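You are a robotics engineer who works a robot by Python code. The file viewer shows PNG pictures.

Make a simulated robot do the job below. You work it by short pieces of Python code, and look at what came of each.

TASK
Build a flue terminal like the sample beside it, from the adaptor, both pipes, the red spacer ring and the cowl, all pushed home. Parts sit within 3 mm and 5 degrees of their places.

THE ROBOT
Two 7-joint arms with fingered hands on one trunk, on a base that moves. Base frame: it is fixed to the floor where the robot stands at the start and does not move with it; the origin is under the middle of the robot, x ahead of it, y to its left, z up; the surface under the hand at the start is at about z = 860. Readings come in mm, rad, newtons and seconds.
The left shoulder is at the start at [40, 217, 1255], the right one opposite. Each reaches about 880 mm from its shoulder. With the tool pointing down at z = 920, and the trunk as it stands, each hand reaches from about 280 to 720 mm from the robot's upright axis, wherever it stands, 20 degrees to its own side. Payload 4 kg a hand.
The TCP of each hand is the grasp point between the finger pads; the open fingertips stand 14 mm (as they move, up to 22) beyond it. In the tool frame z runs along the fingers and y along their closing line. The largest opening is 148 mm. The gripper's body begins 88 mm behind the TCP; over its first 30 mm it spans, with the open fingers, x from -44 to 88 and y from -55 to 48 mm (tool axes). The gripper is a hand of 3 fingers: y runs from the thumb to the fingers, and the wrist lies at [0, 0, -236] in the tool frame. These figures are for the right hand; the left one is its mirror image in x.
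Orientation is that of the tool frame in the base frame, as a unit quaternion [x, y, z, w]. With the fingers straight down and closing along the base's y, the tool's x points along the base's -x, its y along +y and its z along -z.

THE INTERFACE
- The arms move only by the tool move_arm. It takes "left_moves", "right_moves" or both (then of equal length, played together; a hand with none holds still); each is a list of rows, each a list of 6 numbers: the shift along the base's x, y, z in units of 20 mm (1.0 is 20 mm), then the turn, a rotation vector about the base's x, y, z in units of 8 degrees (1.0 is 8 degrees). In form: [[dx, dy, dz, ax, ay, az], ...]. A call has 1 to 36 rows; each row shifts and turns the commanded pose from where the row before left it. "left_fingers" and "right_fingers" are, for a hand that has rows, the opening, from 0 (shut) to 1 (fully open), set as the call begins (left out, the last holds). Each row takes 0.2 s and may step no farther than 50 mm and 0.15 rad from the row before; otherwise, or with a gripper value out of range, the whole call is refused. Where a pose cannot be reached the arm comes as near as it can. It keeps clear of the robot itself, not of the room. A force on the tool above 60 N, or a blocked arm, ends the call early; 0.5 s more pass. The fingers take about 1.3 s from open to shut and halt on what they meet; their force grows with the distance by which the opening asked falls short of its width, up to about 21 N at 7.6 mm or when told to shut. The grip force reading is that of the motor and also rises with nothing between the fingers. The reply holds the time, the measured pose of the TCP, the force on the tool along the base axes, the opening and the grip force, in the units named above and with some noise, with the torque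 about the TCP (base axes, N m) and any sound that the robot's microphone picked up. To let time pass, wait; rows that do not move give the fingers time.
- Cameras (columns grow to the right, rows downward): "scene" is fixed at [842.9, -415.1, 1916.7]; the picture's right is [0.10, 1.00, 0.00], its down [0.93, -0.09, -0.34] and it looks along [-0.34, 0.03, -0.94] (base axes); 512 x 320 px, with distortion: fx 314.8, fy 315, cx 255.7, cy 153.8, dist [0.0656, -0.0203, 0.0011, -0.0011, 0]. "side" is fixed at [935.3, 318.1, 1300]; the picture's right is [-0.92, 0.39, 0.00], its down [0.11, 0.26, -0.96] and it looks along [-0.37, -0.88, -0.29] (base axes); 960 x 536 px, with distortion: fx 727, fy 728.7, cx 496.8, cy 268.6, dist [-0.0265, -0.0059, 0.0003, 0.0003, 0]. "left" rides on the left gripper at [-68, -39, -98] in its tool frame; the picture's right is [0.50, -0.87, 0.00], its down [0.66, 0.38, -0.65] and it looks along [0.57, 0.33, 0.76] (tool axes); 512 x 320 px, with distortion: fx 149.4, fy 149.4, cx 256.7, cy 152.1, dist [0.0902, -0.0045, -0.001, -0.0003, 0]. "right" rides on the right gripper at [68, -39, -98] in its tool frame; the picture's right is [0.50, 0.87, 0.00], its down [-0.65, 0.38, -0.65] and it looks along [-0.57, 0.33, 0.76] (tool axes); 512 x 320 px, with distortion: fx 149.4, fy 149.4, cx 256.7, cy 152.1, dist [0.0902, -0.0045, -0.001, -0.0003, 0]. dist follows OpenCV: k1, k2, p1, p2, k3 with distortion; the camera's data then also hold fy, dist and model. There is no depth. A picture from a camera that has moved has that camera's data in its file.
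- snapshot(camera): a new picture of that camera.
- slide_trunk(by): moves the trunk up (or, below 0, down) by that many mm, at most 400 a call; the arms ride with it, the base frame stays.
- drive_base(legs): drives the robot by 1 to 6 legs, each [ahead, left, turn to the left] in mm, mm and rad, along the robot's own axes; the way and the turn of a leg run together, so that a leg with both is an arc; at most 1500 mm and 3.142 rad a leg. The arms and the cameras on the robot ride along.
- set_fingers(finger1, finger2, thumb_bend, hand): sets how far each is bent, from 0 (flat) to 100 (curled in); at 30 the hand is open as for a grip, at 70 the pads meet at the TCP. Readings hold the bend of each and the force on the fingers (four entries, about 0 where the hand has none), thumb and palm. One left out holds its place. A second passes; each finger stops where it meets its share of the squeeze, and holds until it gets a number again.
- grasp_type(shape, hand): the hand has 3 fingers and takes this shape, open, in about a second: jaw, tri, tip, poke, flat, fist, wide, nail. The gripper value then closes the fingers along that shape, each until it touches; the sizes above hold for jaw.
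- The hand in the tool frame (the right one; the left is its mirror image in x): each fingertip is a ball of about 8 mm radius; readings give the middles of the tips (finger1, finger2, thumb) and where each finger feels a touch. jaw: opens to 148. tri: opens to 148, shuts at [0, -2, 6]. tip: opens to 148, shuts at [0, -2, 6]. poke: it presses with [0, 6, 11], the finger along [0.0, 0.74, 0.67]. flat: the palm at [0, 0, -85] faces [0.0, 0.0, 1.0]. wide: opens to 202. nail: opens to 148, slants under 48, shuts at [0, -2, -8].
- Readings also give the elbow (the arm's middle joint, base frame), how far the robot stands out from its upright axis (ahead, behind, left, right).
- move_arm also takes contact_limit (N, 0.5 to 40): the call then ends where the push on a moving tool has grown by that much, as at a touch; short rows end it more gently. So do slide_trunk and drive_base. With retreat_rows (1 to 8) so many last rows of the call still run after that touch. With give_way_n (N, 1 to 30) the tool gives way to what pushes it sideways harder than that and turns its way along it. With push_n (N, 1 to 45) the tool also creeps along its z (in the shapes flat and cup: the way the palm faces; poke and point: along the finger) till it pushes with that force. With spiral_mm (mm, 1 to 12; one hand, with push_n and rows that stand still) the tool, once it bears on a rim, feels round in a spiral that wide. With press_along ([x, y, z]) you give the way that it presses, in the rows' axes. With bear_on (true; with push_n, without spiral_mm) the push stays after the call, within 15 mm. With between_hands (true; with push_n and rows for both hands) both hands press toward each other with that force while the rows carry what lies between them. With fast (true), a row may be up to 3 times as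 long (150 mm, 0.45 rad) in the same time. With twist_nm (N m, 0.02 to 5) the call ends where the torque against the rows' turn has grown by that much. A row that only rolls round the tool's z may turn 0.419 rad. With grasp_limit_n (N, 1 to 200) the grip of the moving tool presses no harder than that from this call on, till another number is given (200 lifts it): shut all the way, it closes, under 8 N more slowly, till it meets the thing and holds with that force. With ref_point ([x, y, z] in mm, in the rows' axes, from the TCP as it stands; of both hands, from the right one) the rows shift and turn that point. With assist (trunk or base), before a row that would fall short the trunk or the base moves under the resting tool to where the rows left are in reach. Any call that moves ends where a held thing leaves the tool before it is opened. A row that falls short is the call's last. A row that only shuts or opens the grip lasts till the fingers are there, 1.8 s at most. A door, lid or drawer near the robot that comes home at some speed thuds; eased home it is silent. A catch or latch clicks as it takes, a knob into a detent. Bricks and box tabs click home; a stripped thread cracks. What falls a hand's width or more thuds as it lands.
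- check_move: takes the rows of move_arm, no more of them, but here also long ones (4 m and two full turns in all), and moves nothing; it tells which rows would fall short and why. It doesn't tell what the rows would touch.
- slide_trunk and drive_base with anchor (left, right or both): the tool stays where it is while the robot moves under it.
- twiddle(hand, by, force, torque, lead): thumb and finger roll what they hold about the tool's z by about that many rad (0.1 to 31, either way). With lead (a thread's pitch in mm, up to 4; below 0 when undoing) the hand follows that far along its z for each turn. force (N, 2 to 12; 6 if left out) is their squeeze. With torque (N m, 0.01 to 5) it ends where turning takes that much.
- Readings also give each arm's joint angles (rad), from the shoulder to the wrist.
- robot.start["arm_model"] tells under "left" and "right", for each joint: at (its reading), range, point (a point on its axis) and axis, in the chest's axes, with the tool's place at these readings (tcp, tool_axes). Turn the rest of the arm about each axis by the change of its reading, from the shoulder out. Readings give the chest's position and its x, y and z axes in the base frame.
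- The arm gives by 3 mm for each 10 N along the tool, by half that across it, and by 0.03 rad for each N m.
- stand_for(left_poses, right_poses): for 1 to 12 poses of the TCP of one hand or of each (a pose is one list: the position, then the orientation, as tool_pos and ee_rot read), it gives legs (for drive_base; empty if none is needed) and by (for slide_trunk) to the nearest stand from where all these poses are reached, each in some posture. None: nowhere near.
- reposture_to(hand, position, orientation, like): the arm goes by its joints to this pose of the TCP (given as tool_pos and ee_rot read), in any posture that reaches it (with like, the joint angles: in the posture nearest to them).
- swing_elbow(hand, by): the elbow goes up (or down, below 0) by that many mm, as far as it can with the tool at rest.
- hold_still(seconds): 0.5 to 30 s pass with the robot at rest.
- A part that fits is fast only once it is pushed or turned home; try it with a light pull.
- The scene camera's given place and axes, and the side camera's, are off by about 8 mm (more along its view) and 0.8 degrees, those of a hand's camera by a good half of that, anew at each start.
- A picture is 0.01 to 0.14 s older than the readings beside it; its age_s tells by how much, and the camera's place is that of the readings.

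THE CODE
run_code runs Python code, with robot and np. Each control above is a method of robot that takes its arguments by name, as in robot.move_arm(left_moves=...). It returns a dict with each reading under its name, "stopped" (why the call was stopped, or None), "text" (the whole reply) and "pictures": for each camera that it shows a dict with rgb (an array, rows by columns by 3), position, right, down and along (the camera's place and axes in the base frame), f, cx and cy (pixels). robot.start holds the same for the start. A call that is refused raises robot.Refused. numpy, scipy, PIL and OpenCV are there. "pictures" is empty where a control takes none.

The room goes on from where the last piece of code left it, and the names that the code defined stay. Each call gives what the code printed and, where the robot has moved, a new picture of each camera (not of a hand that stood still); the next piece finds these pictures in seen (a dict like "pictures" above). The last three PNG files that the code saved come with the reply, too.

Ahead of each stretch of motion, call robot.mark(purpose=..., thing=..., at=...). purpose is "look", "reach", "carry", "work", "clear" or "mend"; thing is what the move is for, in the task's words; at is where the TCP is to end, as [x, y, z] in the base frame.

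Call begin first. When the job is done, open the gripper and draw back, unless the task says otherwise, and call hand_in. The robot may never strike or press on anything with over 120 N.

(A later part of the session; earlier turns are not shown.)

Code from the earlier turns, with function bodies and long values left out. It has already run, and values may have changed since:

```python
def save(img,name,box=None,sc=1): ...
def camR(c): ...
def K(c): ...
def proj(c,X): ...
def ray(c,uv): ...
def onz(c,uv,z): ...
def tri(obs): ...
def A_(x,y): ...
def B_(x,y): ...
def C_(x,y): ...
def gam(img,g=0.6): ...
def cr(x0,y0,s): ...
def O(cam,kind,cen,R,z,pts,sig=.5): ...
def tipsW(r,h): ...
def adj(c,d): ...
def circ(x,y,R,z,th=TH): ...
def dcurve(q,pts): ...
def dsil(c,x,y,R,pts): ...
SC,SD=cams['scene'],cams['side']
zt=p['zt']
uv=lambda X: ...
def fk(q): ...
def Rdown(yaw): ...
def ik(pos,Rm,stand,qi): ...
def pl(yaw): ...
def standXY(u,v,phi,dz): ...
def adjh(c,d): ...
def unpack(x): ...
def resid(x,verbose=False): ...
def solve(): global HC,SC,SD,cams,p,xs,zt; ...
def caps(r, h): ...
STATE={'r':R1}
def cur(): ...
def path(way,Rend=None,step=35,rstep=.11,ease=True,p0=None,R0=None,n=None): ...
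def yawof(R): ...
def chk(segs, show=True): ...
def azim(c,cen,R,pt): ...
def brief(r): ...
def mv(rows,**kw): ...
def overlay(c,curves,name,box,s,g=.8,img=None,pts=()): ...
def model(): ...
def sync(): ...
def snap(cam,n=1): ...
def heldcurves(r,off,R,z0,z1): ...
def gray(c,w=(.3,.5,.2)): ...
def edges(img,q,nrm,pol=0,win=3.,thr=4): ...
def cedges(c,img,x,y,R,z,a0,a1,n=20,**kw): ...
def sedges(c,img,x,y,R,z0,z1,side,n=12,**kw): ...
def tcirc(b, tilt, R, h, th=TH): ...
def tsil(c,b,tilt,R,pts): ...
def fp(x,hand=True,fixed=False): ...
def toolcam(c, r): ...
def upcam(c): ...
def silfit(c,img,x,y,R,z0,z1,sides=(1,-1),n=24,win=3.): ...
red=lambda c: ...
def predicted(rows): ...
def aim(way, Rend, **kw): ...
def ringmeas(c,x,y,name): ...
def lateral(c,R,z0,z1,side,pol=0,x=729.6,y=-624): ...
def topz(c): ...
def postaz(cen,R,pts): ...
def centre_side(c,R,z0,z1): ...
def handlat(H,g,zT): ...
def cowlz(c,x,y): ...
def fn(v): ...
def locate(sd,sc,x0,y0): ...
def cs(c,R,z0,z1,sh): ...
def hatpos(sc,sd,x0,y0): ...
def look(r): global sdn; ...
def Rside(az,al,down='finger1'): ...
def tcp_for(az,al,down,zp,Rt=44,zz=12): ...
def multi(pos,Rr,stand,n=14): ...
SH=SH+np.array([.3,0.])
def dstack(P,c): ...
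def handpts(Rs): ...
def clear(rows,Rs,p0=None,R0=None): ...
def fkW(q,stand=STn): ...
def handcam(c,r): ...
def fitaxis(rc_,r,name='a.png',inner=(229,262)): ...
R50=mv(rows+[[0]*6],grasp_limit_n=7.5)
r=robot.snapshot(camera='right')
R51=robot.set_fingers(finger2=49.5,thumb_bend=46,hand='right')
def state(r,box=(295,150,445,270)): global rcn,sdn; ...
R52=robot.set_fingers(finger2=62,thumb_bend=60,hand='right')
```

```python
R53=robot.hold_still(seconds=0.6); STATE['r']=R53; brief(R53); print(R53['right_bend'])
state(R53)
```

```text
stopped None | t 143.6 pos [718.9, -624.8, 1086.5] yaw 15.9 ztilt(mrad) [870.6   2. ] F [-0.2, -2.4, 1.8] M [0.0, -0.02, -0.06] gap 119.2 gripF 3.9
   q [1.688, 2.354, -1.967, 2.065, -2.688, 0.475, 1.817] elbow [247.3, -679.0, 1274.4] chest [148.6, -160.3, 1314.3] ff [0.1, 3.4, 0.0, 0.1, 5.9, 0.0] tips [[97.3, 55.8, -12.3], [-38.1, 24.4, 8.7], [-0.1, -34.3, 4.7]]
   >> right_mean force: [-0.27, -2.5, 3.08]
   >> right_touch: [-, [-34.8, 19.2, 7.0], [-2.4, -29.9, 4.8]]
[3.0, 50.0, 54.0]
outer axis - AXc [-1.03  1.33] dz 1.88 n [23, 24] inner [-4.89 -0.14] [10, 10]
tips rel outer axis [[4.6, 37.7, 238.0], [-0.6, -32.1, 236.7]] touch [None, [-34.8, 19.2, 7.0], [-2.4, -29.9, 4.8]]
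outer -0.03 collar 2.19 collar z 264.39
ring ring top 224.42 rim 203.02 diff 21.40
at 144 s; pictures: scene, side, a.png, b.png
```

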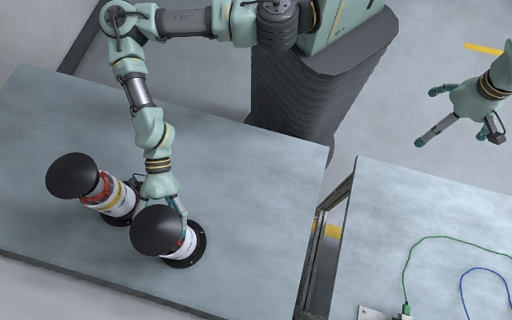

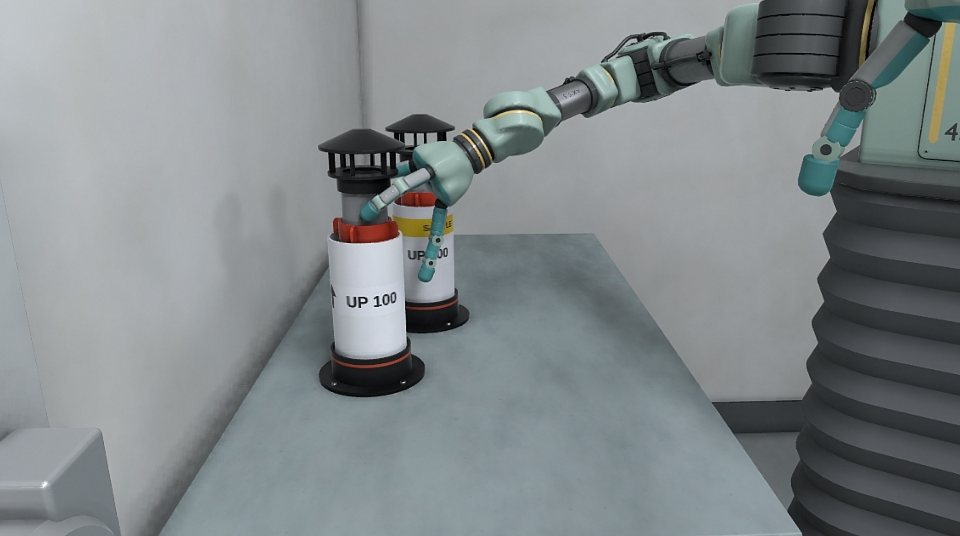

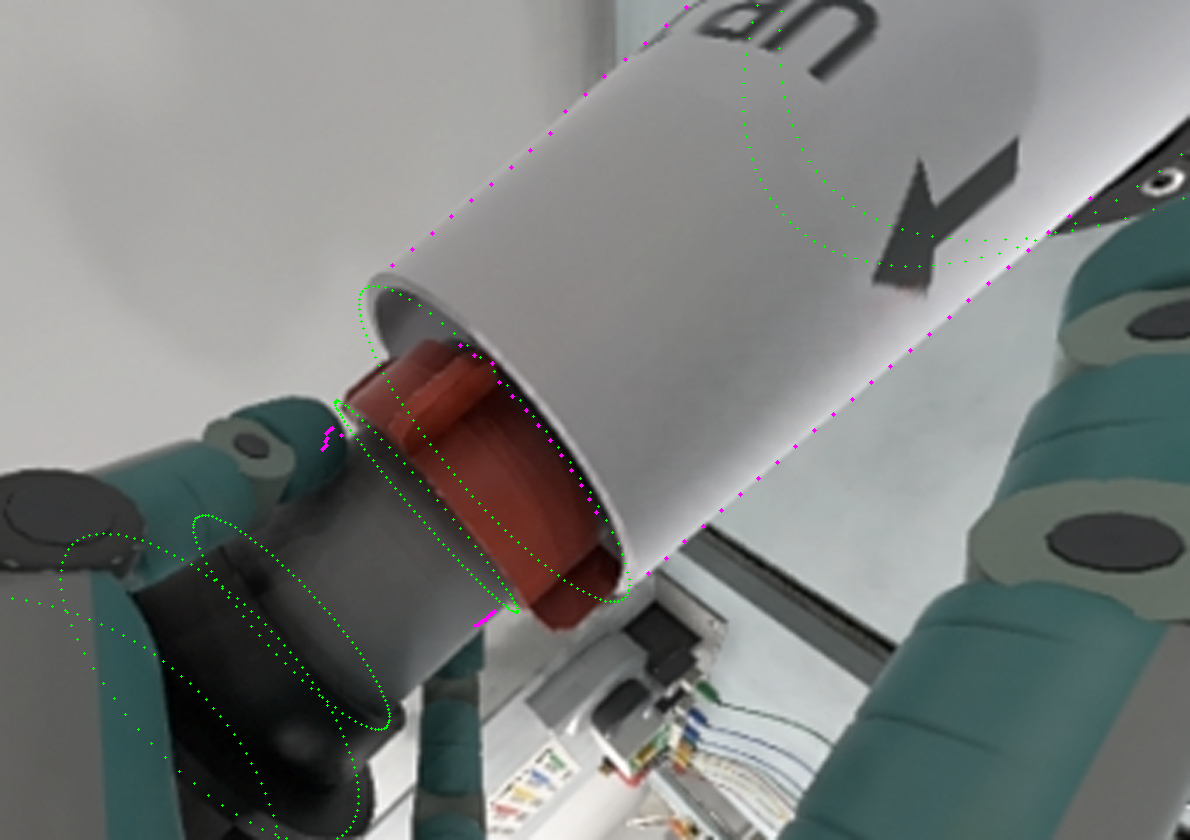

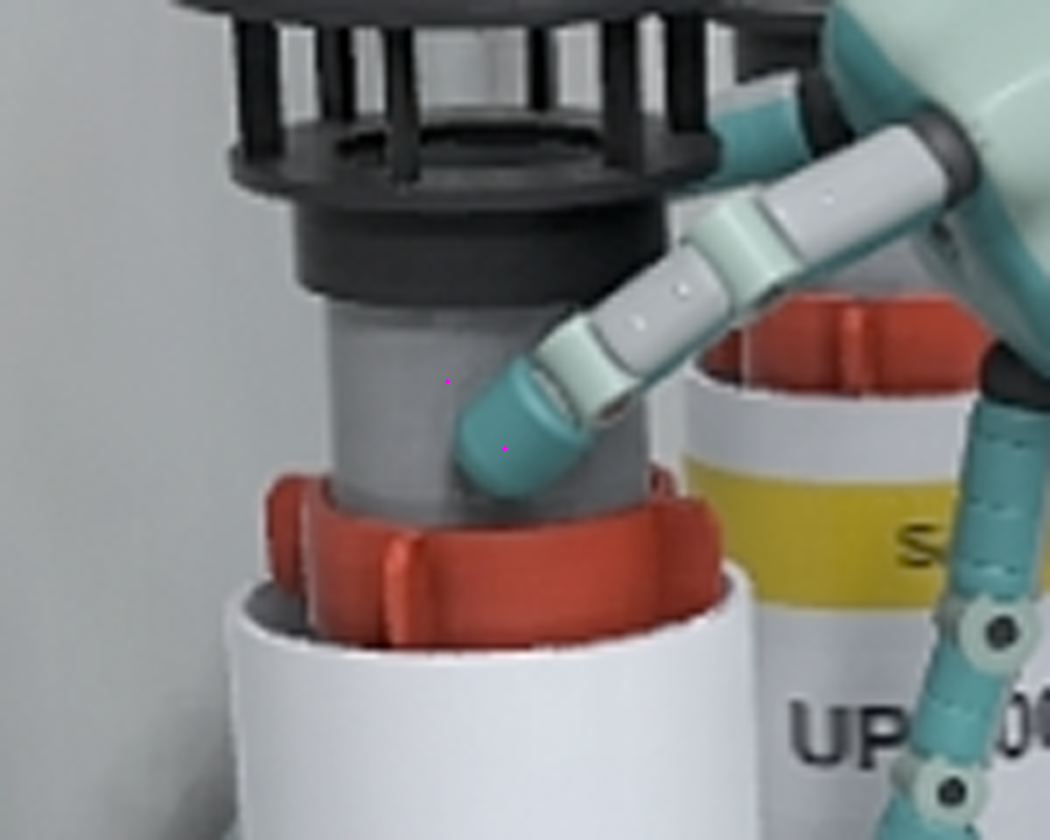

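```python
robot.mark(purpose='mend',thing='inner pipe',at=(np.array(R53['right_tool_pos'])+[1,-3,0]).tolist())
R54=mv([[.8/60,-4./60,0,0,0,0]]*3+[[0]*6]*3); print(R54['right_bend'])
state(R54)
```

```text
stopped None | t 145.0 pos [720.0, -627.2, 1086.4] yaw 15.8 ztilt(mrad) [871.1  -1.3] F [-0.2, 0.0, 2.2] M [-0.06, 0.0, -0.01] gap 118.3 gripF 4.1
   q [1.682, 2.354, -1.965, 2.054, -2.677, 0.459, 1.813] elbow [249.4, -680.3, 1276.3] chest [148.2, -159.2, 1314.2] ff [0.1, 4.1, 0.0, 0.0, 4.4, 0.0] tips [[97.3, 55.8, -12.3], [-38.8, 25.4, 8.7], [0.1, -33.7, 5.0]]
   >> right_mean force: [0.12, -0.27, 2.58]
   >> right_touch: [-, [-36.3, 20.2, 7.0], [-3.1, -28.6, 5.0]]
   >> right joints allow a turn about the tool's z of: [2.094, -5.061]
[3.0, 49.0, 54.0]
outer axis - AXc [-0.5   1.43] dz 1.34 n [20, 24] inner [-3.86 -0.18] [10, 10]
tips rel outer axis [[5.3, 36.4, 238.4], [-0.1, -34.2, 236.7]] touch [None, [-36.3, 20.2, 7.0], [-3.1, -28.6, 5.0]]
outer -0.03 collar 1.74 collar z 265.09
ring ring top 224.40 rim 203.04 diff 21.37
at 145 s; pictures: scene, side, a.png, b.png
```

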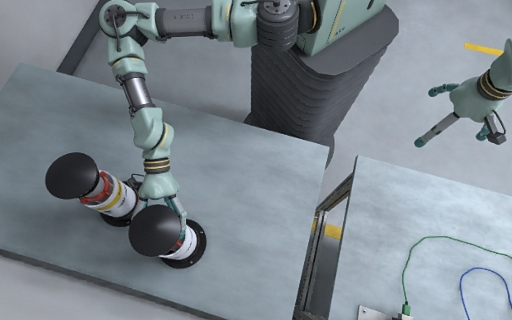

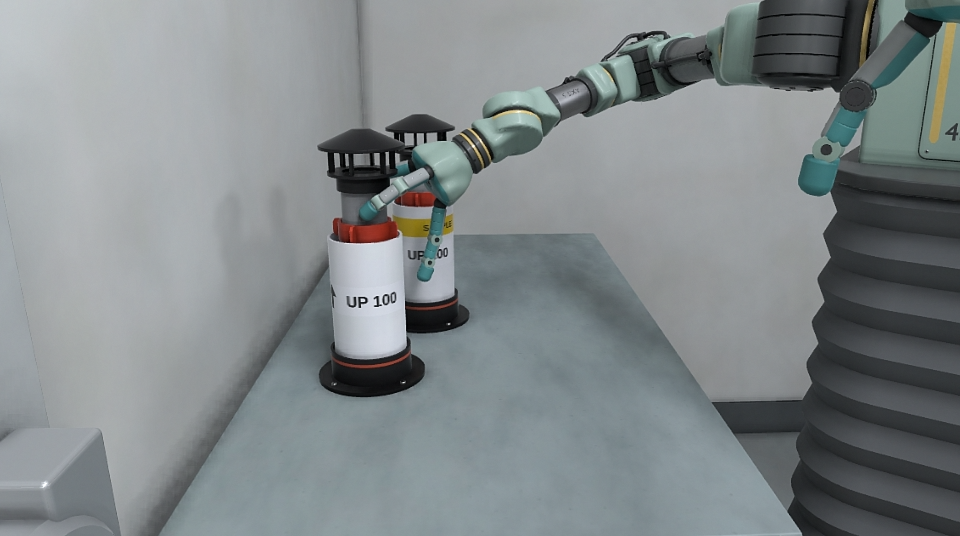

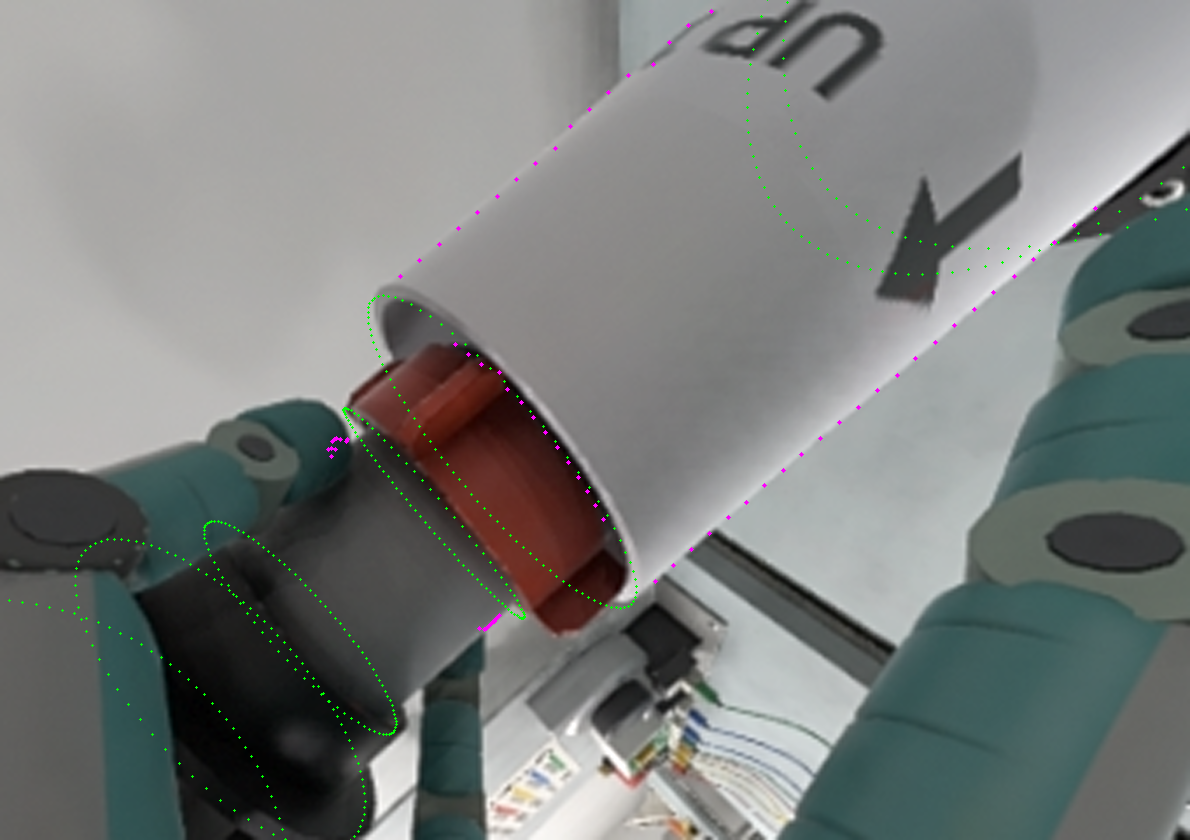

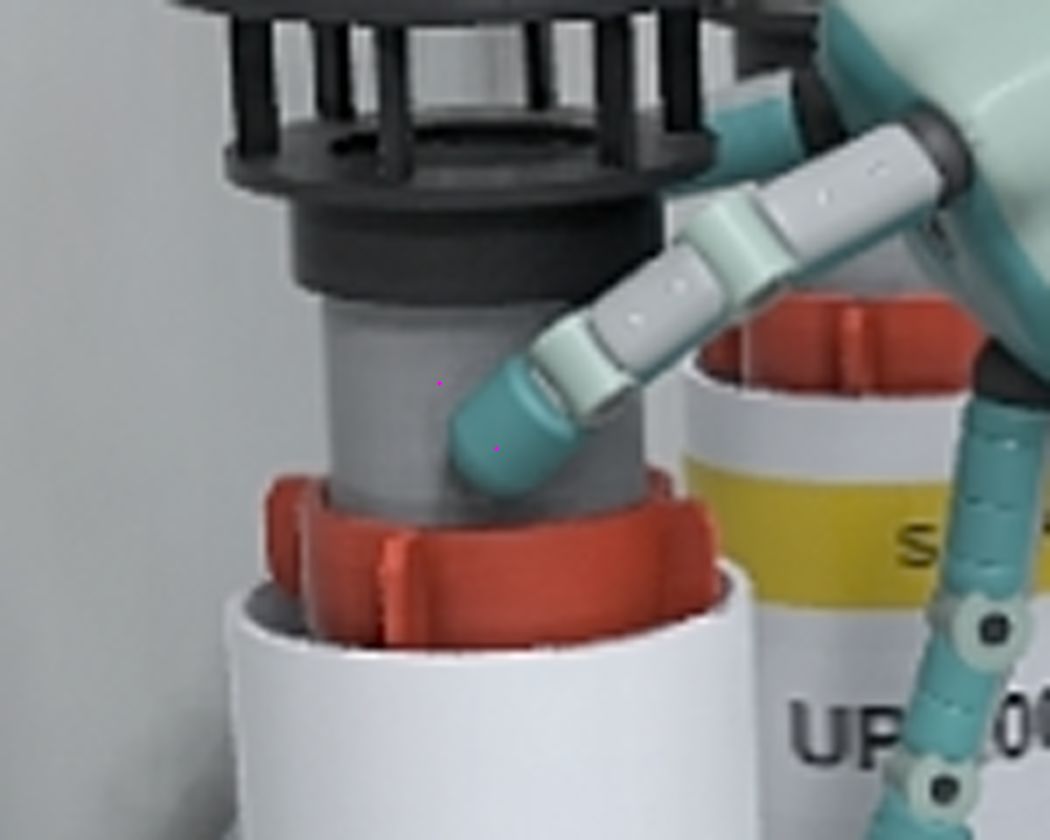

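```python
robot.mark(purpose='work',thing='inner pipe',at=(np.array(R54['right_tool_pos'])+[1.2,-1,-4]).tolist())
R55=mv([[1.2/60,-1./60,-3.5/60,0,0,0]]*3+[[0]*6]*3); print(R55['right_bend'])
state(R55)
```

```text
stopped None | t 146.3 pos [721.8, -629.5, 1084.5] yaw 15.6 ztilt(mrad) [872.2  -3.5] F [-0.4, -1.0, 4.6] M [-0.03, -0.08, 0.02] gap 118.5 gripF 4.3
   q [1.689, 2.353, -1.972, 2.044, -2.676, 0.45, 1.812] elbow [248.0, -680.6, 1273.3] chest [147.8, -159.2, 1314.2] ff [0.0, 3.7, 0.1, 0.1, 5.5, 0.0] tips [[97.3, 55.8, -12.3], [-39.6, 24.7, 7.8], [0.1, -33.7, 5.0]]
   >> right_mean force: [-0.04, -1.68, 4.75]
   >> right_touch: [-, [-36.0, 19.1, 7.7], [-3.7, -29.5, 4.5]]
   >> right joints allow a turn about the tool's z of: [2.094, -5.061]
   >> heard: snap
[3.0, 49.0, 54.0]
outer axis - AXc [0.89 1.46] dz 0.46 n [19, 24] inner [1.99 1.55] [10, 10]
tips rel outer axis [[5.5, 33.9, 238.8], [0.3, -36.5, 235.7]] touch [None, [-36.0, 19.1, 7.7], [-3.7, -29.5, 4.5]]
outer -0.03 collar 0.35 collar z 265.07
ring ring top 226.31 rim 203.06 diff 23.25
at 146 s; pictures: scene, side, a.png, b.png
```

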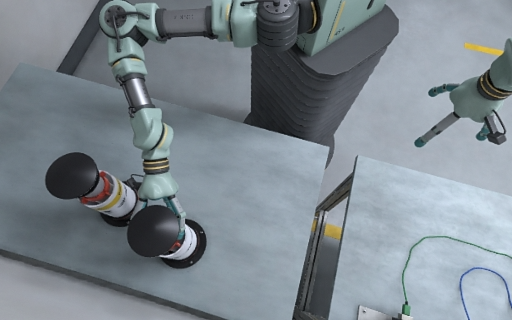

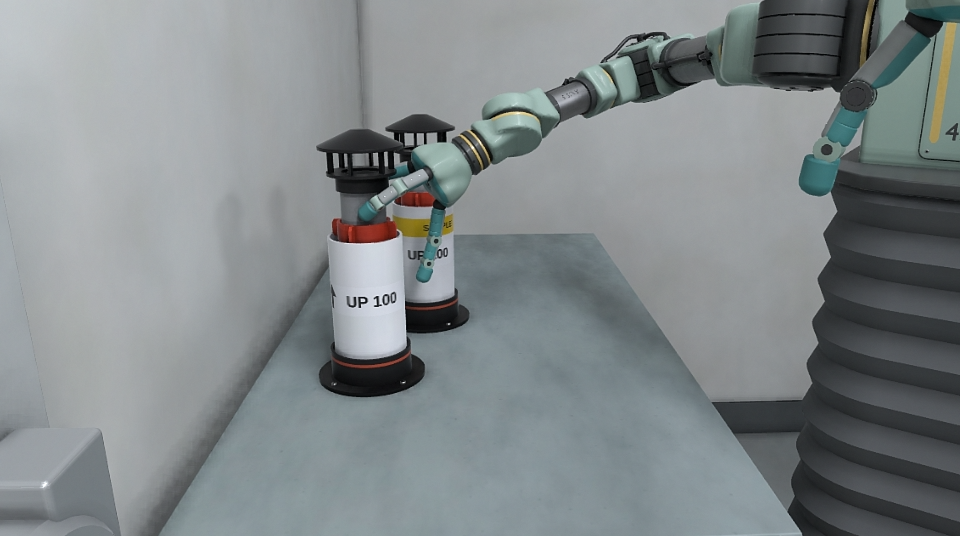

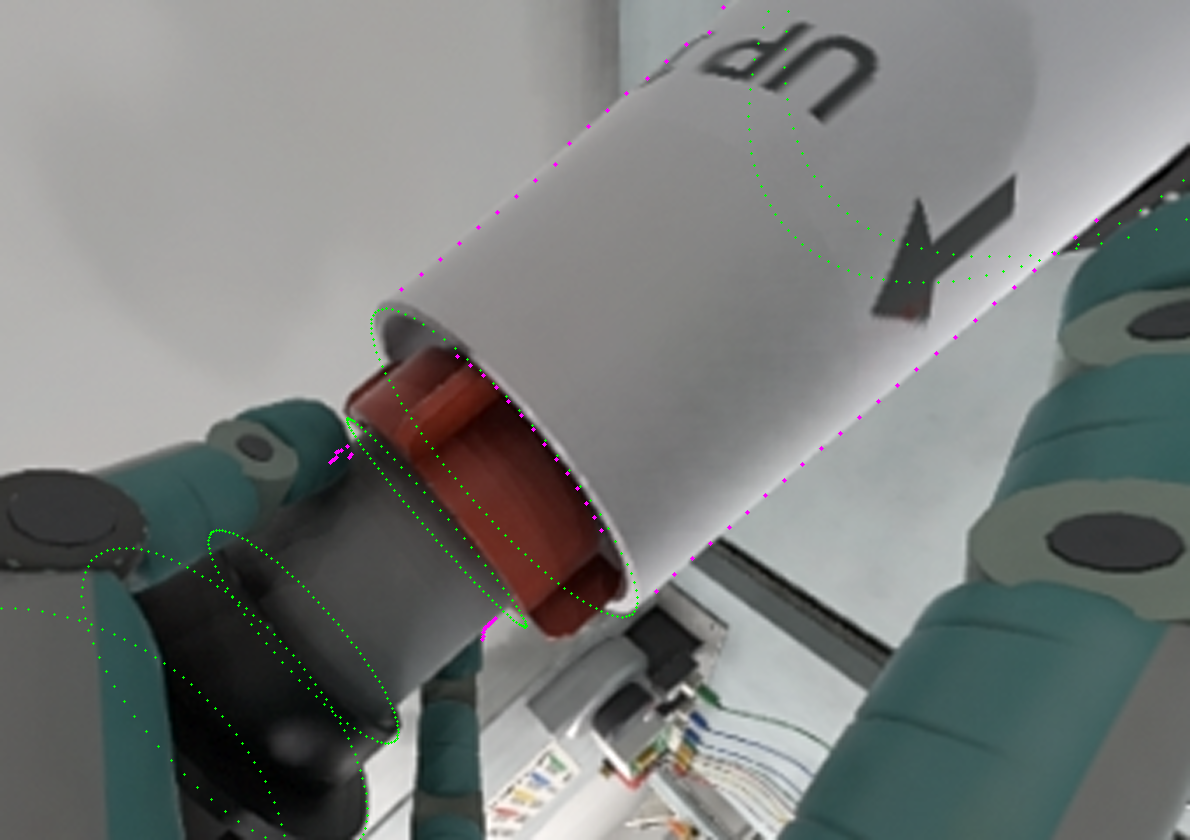

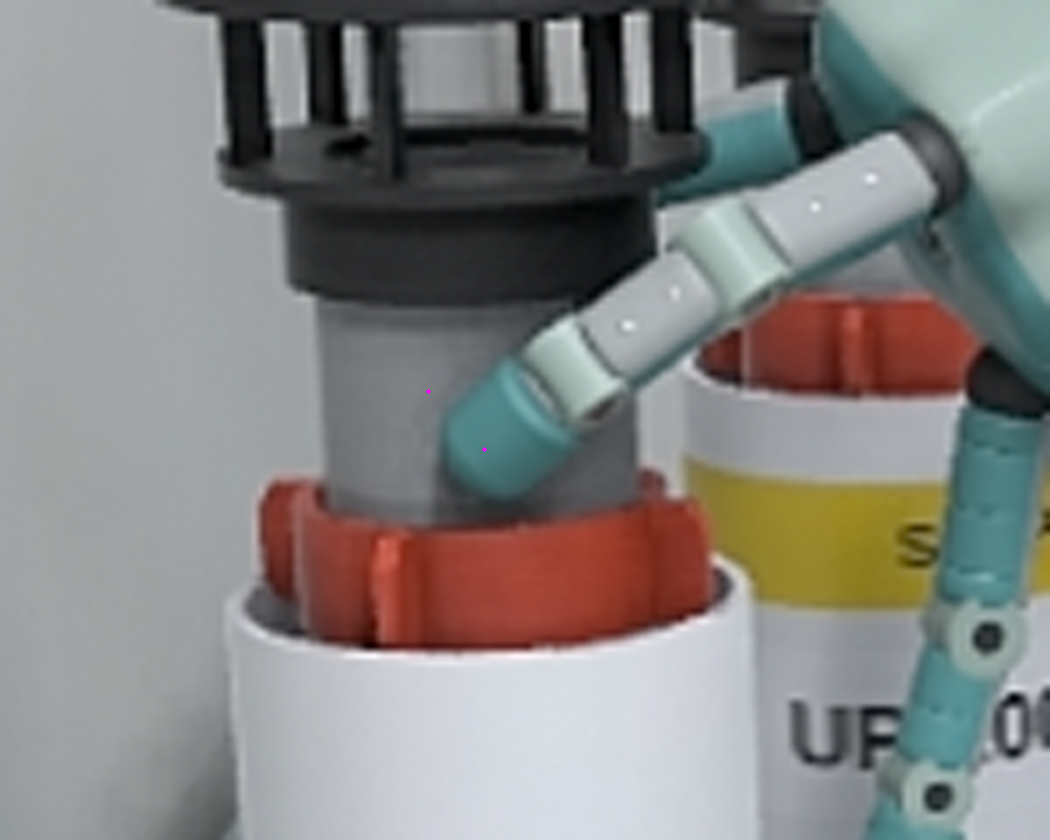

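```python
for i in (35,36,37,38):
    rr_=globals()['R%d'%i]; print(i,rr_['right_tool_pos'],rr_['right_ft_force'],rr_.get('right_mean force'))
robot.mark(purpose='work',thing='inner pipe',at=(np.array(R55['right_tool_pos'])+[0,-1,8]).tolist())
R56=mv([[0,-.6/20,1./20,0,0,0]]+[[0,-.2/20,2./20,0,0,0]]*3+[[0]*6]*3); print(R56['right_bend'])
state(R56)
```

```text
35 [732.1, -622.3, 1222.4] [-1.2, -0.5, -2.4] [-0.15, -0.19, -2.4]
36 [731.8, -621.2, 1190.6] [0.3, -1.0, -3.2] [0.58, 0.23, -2.57]
37 [732.3, -621.9, 1186.9] [-0.5, -0.4, 8.1] [0.63, 0.25, 8.47]
38 [731.2, -623.1, 1186.0] [0.6, -1.2, 22.4] [0.54, -0.95, 22.81]
stopped None | t 147.8 pos [720.8, -630.1, 1087.5] yaw 15.8 ztilt(mrad) [868.4  -2. ] F [-0.4, -1.4, -2.9] M [0.04, 0.02, -0.01] gap 118.0 gripF 4.2
   q [1.676, 2.351, -1.955, 2.054, -2.663, 0.464, 1.81] elbow [249.0, -678.5, 1277.4] chest [150.5, -160.2, 1313.7] ff [0.1, 4.0, 0.0, 0.1, 5.6, 0.1] tips [[97.3, 55.8, -12.3], [-37.9, 26.0, 7.6], [0.1, -33.7, 5.0]]
   >> right_mean force: [-0.25, -1.64, -2.45]
   >> right_touch: [-, [-35.5, 21.4, 6.2], [-3.4, -28.6, 4.1]]
   >> right joints allow a turn about the tool's z of: [2.269, -5.061]
[3.0, 49.0, 55.0]
outer axis - AXc [-0.45  1.08] dz 1.27 n [18, 24] inner [-0.67  0.06] [10, 10]
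tips rel outer axis [[4.7, 33.9, 239.2], [0.7, -36.8, 237.7]] touch [None, [-35.5, 21.4, 6.2], [-3.4, -28.6, 4.1]]
outer -0.26 collar 0.13 collar z 265.02
ring ring top 224.09 rim 202.75 diff 21.34
at 148 s; pictures: scene, right, side, a.png, b.png
```

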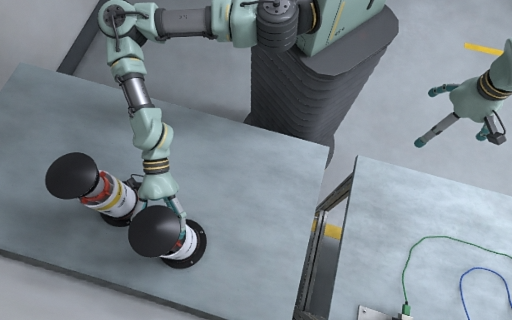

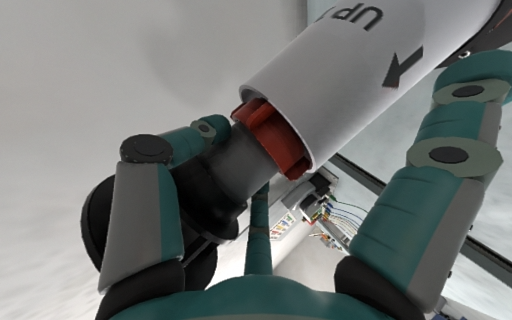

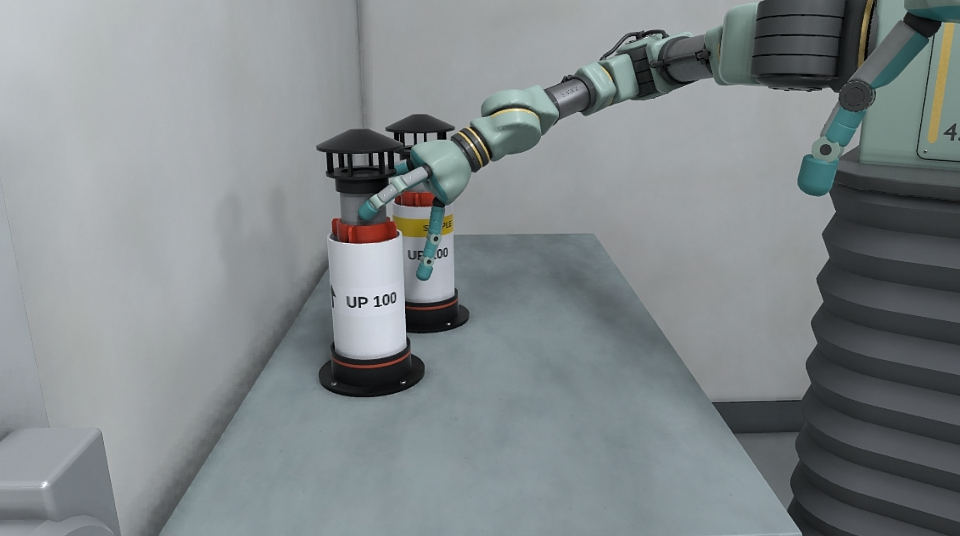

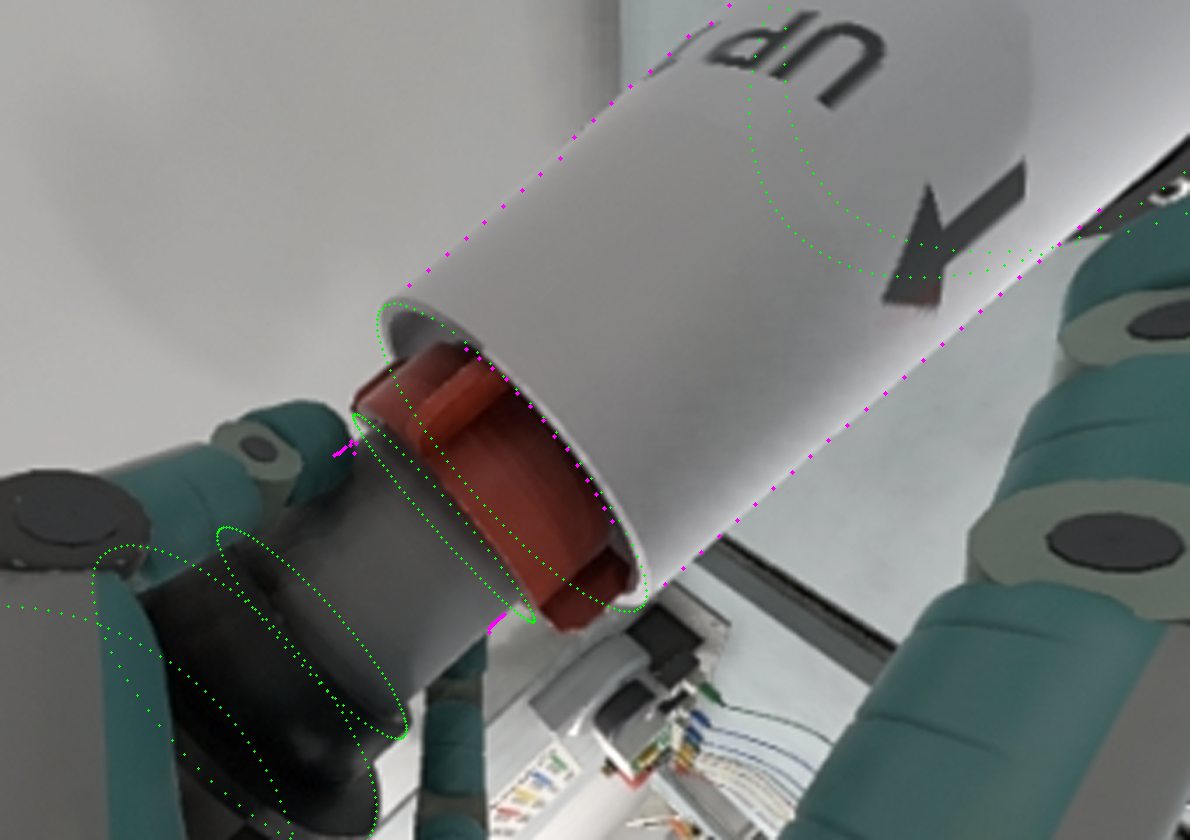

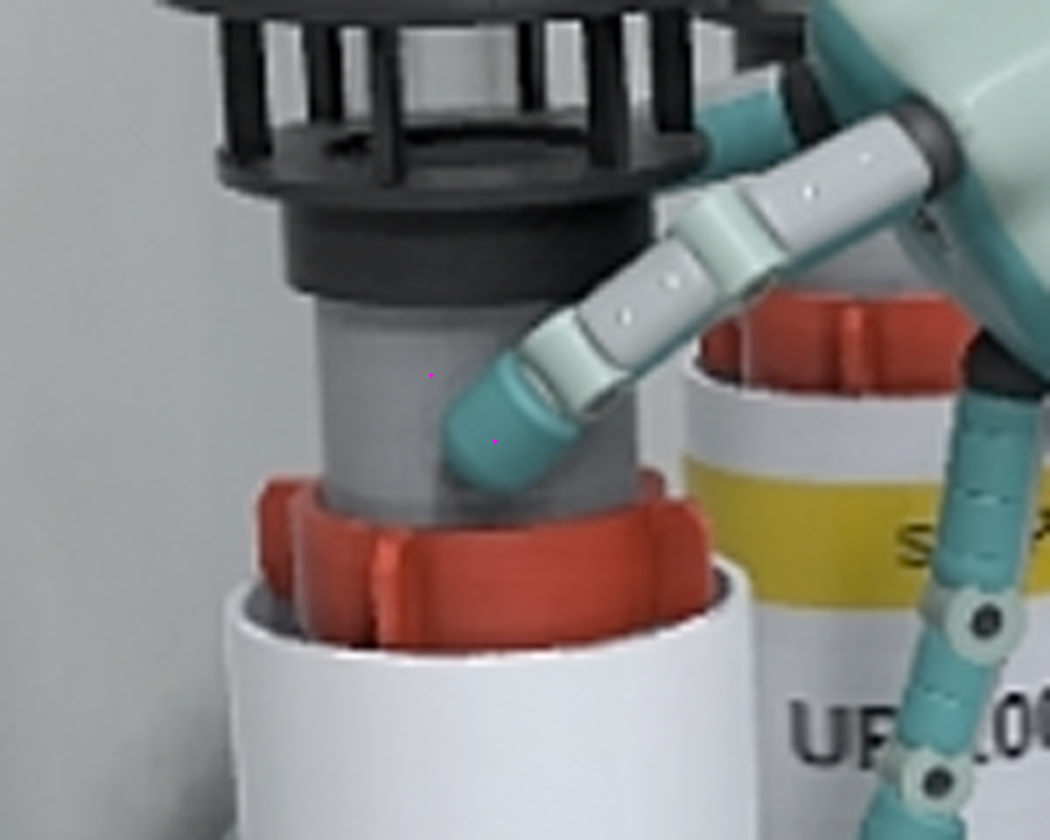

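```python
robot.mark(purpose='clear',thing='inner pipe',at=R56['right_tool_pos'])
R57=mv([[0]*6]*4,grasp_limit_n=2); print(R57['right_bend'])
state(R57)
```

```text
stopped None | t 148.7 pos [720.8, -630.1, 1087.6] yaw 15.6 ztilt(mrad) [868.7  -4.7] F [-0.3, -2.3, -2.9] M [0.06, 0.02, 0.01] gap 118.4 gripF 3.1
   q [1.674, 2.349, -1.955, 2.054, -2.663, 0.464, 1.81] elbow [249.0, -678.5, 1277.4] chest [150.5, -160.3, 1313.7] ff [0.1, 1.7, 0.0, 0.1, 3.4, 0.0] tips [[97.3, 55.8, -12.3], [-37.9, 26.0, 7.6], [-0.4, -35.1, 5.1]]
   >> right_mean force: [-0.23, -1.51, -3.33]
   >> right_touch: [-, [-35.5, 20.2, 6.7], [-2.0, -28.8, 6.5]]
   >> right joints allow a turn about the tool's z of: [2.269, -5.061]
[3.0, 49.0, 55.0]
outer axis - AXc [0.4 0.7] dz 0.50 n [18, 24] inner [1.23 0.49] [10, 10]
tips rel outer axis [[4.0, 34.3, 240.0], [0.4, -37.4, 239.5]] touch [None, [-35.5, 20.2, 6.7], [-2.0, -28.8, 6.5]]
outer -1.27 collar -0.91 collar z 263.07
ring ring top 224.32 rim 202.79 diff 21.53
at 149 s; pictures: scene, side, a.png, b.png
```

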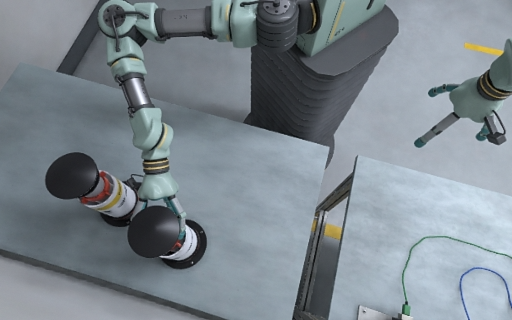

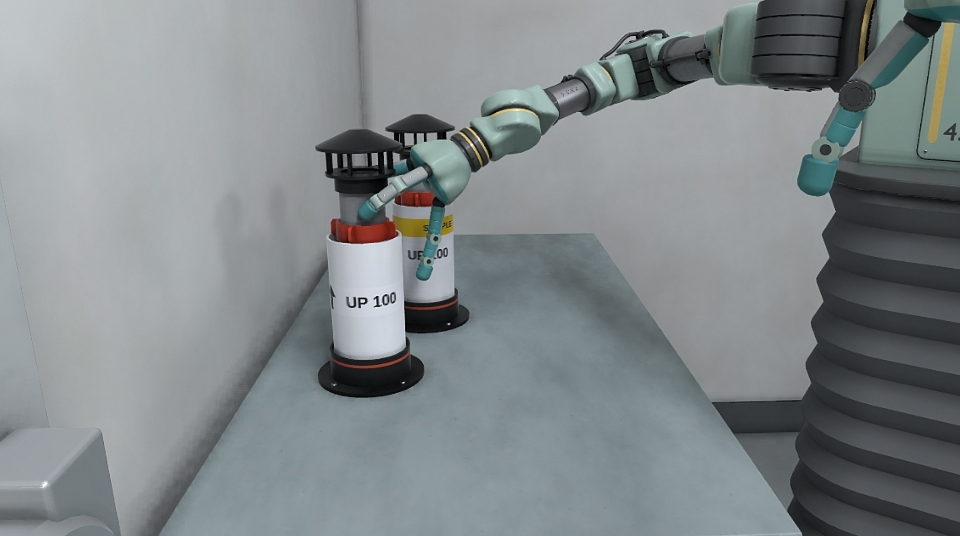

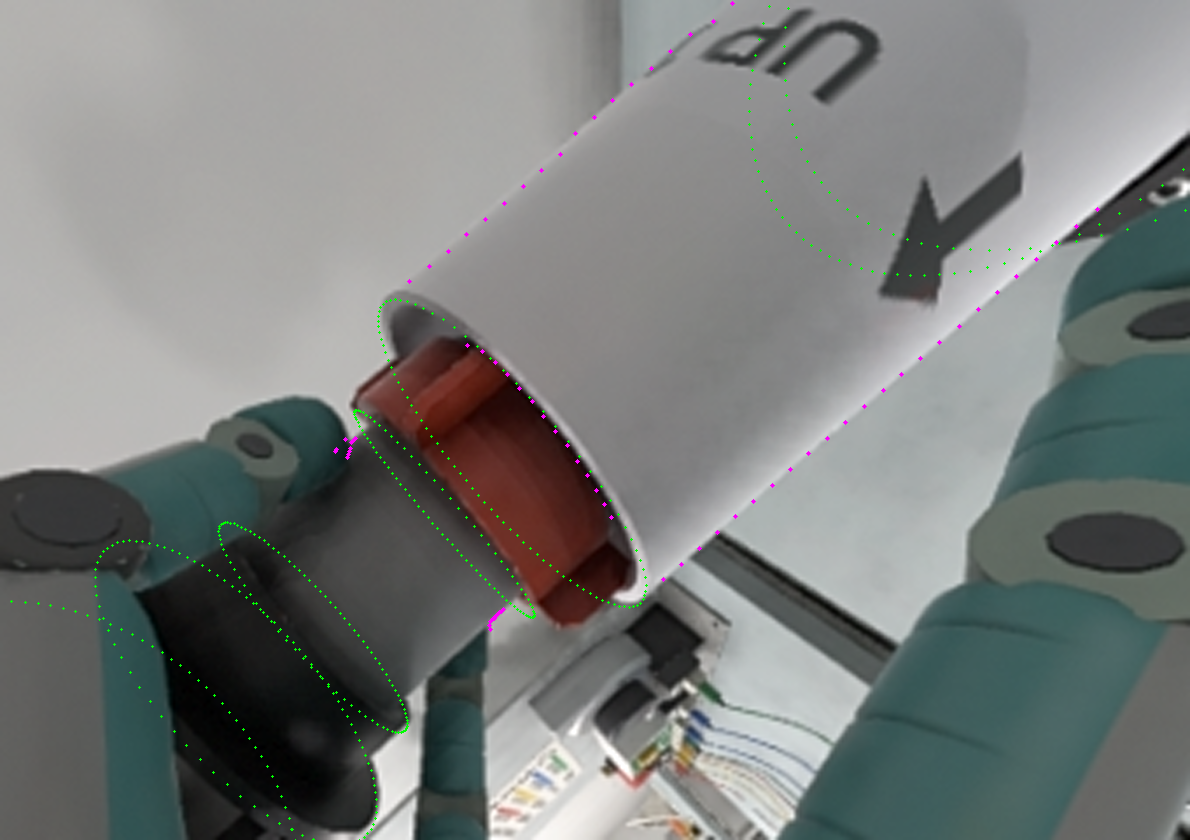

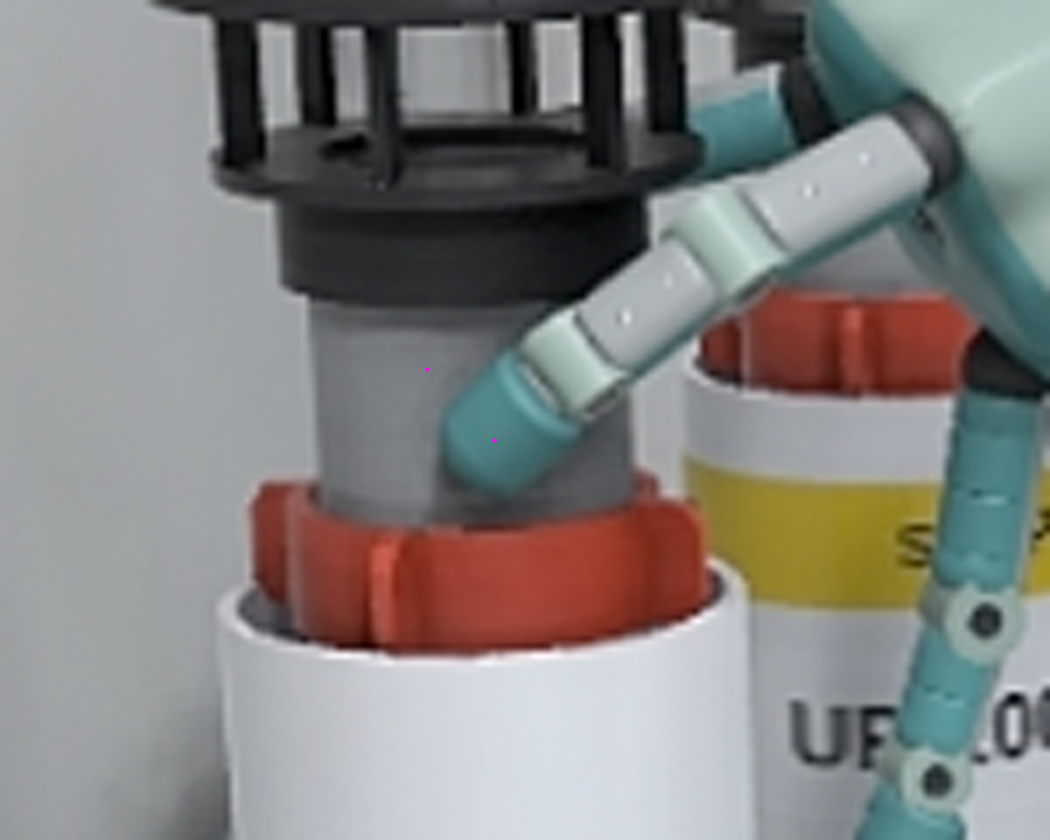

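```python
R58=robot.set_fingers(thumb_bend=33,hand='right'); STATE['r']=R58; brief(R58); print(R58['right_bend'])
R59=robot.set_fingers(finger2=36,hand='right'); STATE['r']=R59; brief(R59); print(R59['right_bend'])
state(R59)
```

```text
stopped None | t 150.2 pos [722.3, -627.4, 1088.3] yaw 15.7 ztilt(mrad) [869.9  -3. ] F [0.0, 0.9, 0.0] M [0.02, 0.0, -0.04] gap 126.9 gripF 0.1
   q [1.674, 2.351, -1.955, 2.053, -2.663, 0.463, 1.81] elbow [249.0, -678.5, 1277.4] chest [149.4, -159.7, 1314.1] ff [0.0, 0.2, 0.0, 0.0, 0.0, 0.0] tips [[97.3, 55.8, -12.3], [-37.9, 26.0, 7.6], [1.1, -45.5, 4.3]]
   >> right_mean force: [-0.13, -0.5, -0.44]
[3.0, 49.0, 43.0]
stopped None | t 151.7 pos [722.2, -627.6, 1088.2] yaw 15.7 ztilt(mrad) [869.9  -3. ] F [-0.3, 0.6, -0.1] M [0.02, -0.02, -0.03] gap 135.7 gripF 0.1
   q [1.674, 2.351, -1.955, 2.053, -2.663, 0.463, 1.81] elbow [249.0, -678.5, 1277.4] chest [149.4, -159.9, 1314.1] ff [0.0, 0.0, 0.0, 0.1, 0.0, 0.0] tips [[97.3, 55.8, -12.3], [-48.2, 26.5, 8.0], [-0.1, -58.2, 5.3]]
   >> right_mean force: [-0.09, 0.09, -0.14]
[3.0, 44.0, 39.0]
outer axis - AXc [2.   2.37] dz 0.38 n [20, 24] inner [2.63 1.82] [10, 10]
tips rel outer axis [[8.3, 40.7, 248.1], [5.9, -56.7, 250.0]] touch None
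outer -1.3 collar -1.23 collar z 264.71
ring ring top 223.70 rim 202.78 diff 20.92
at 152 s; pictures: scene, right, side, a.png, b.png
```

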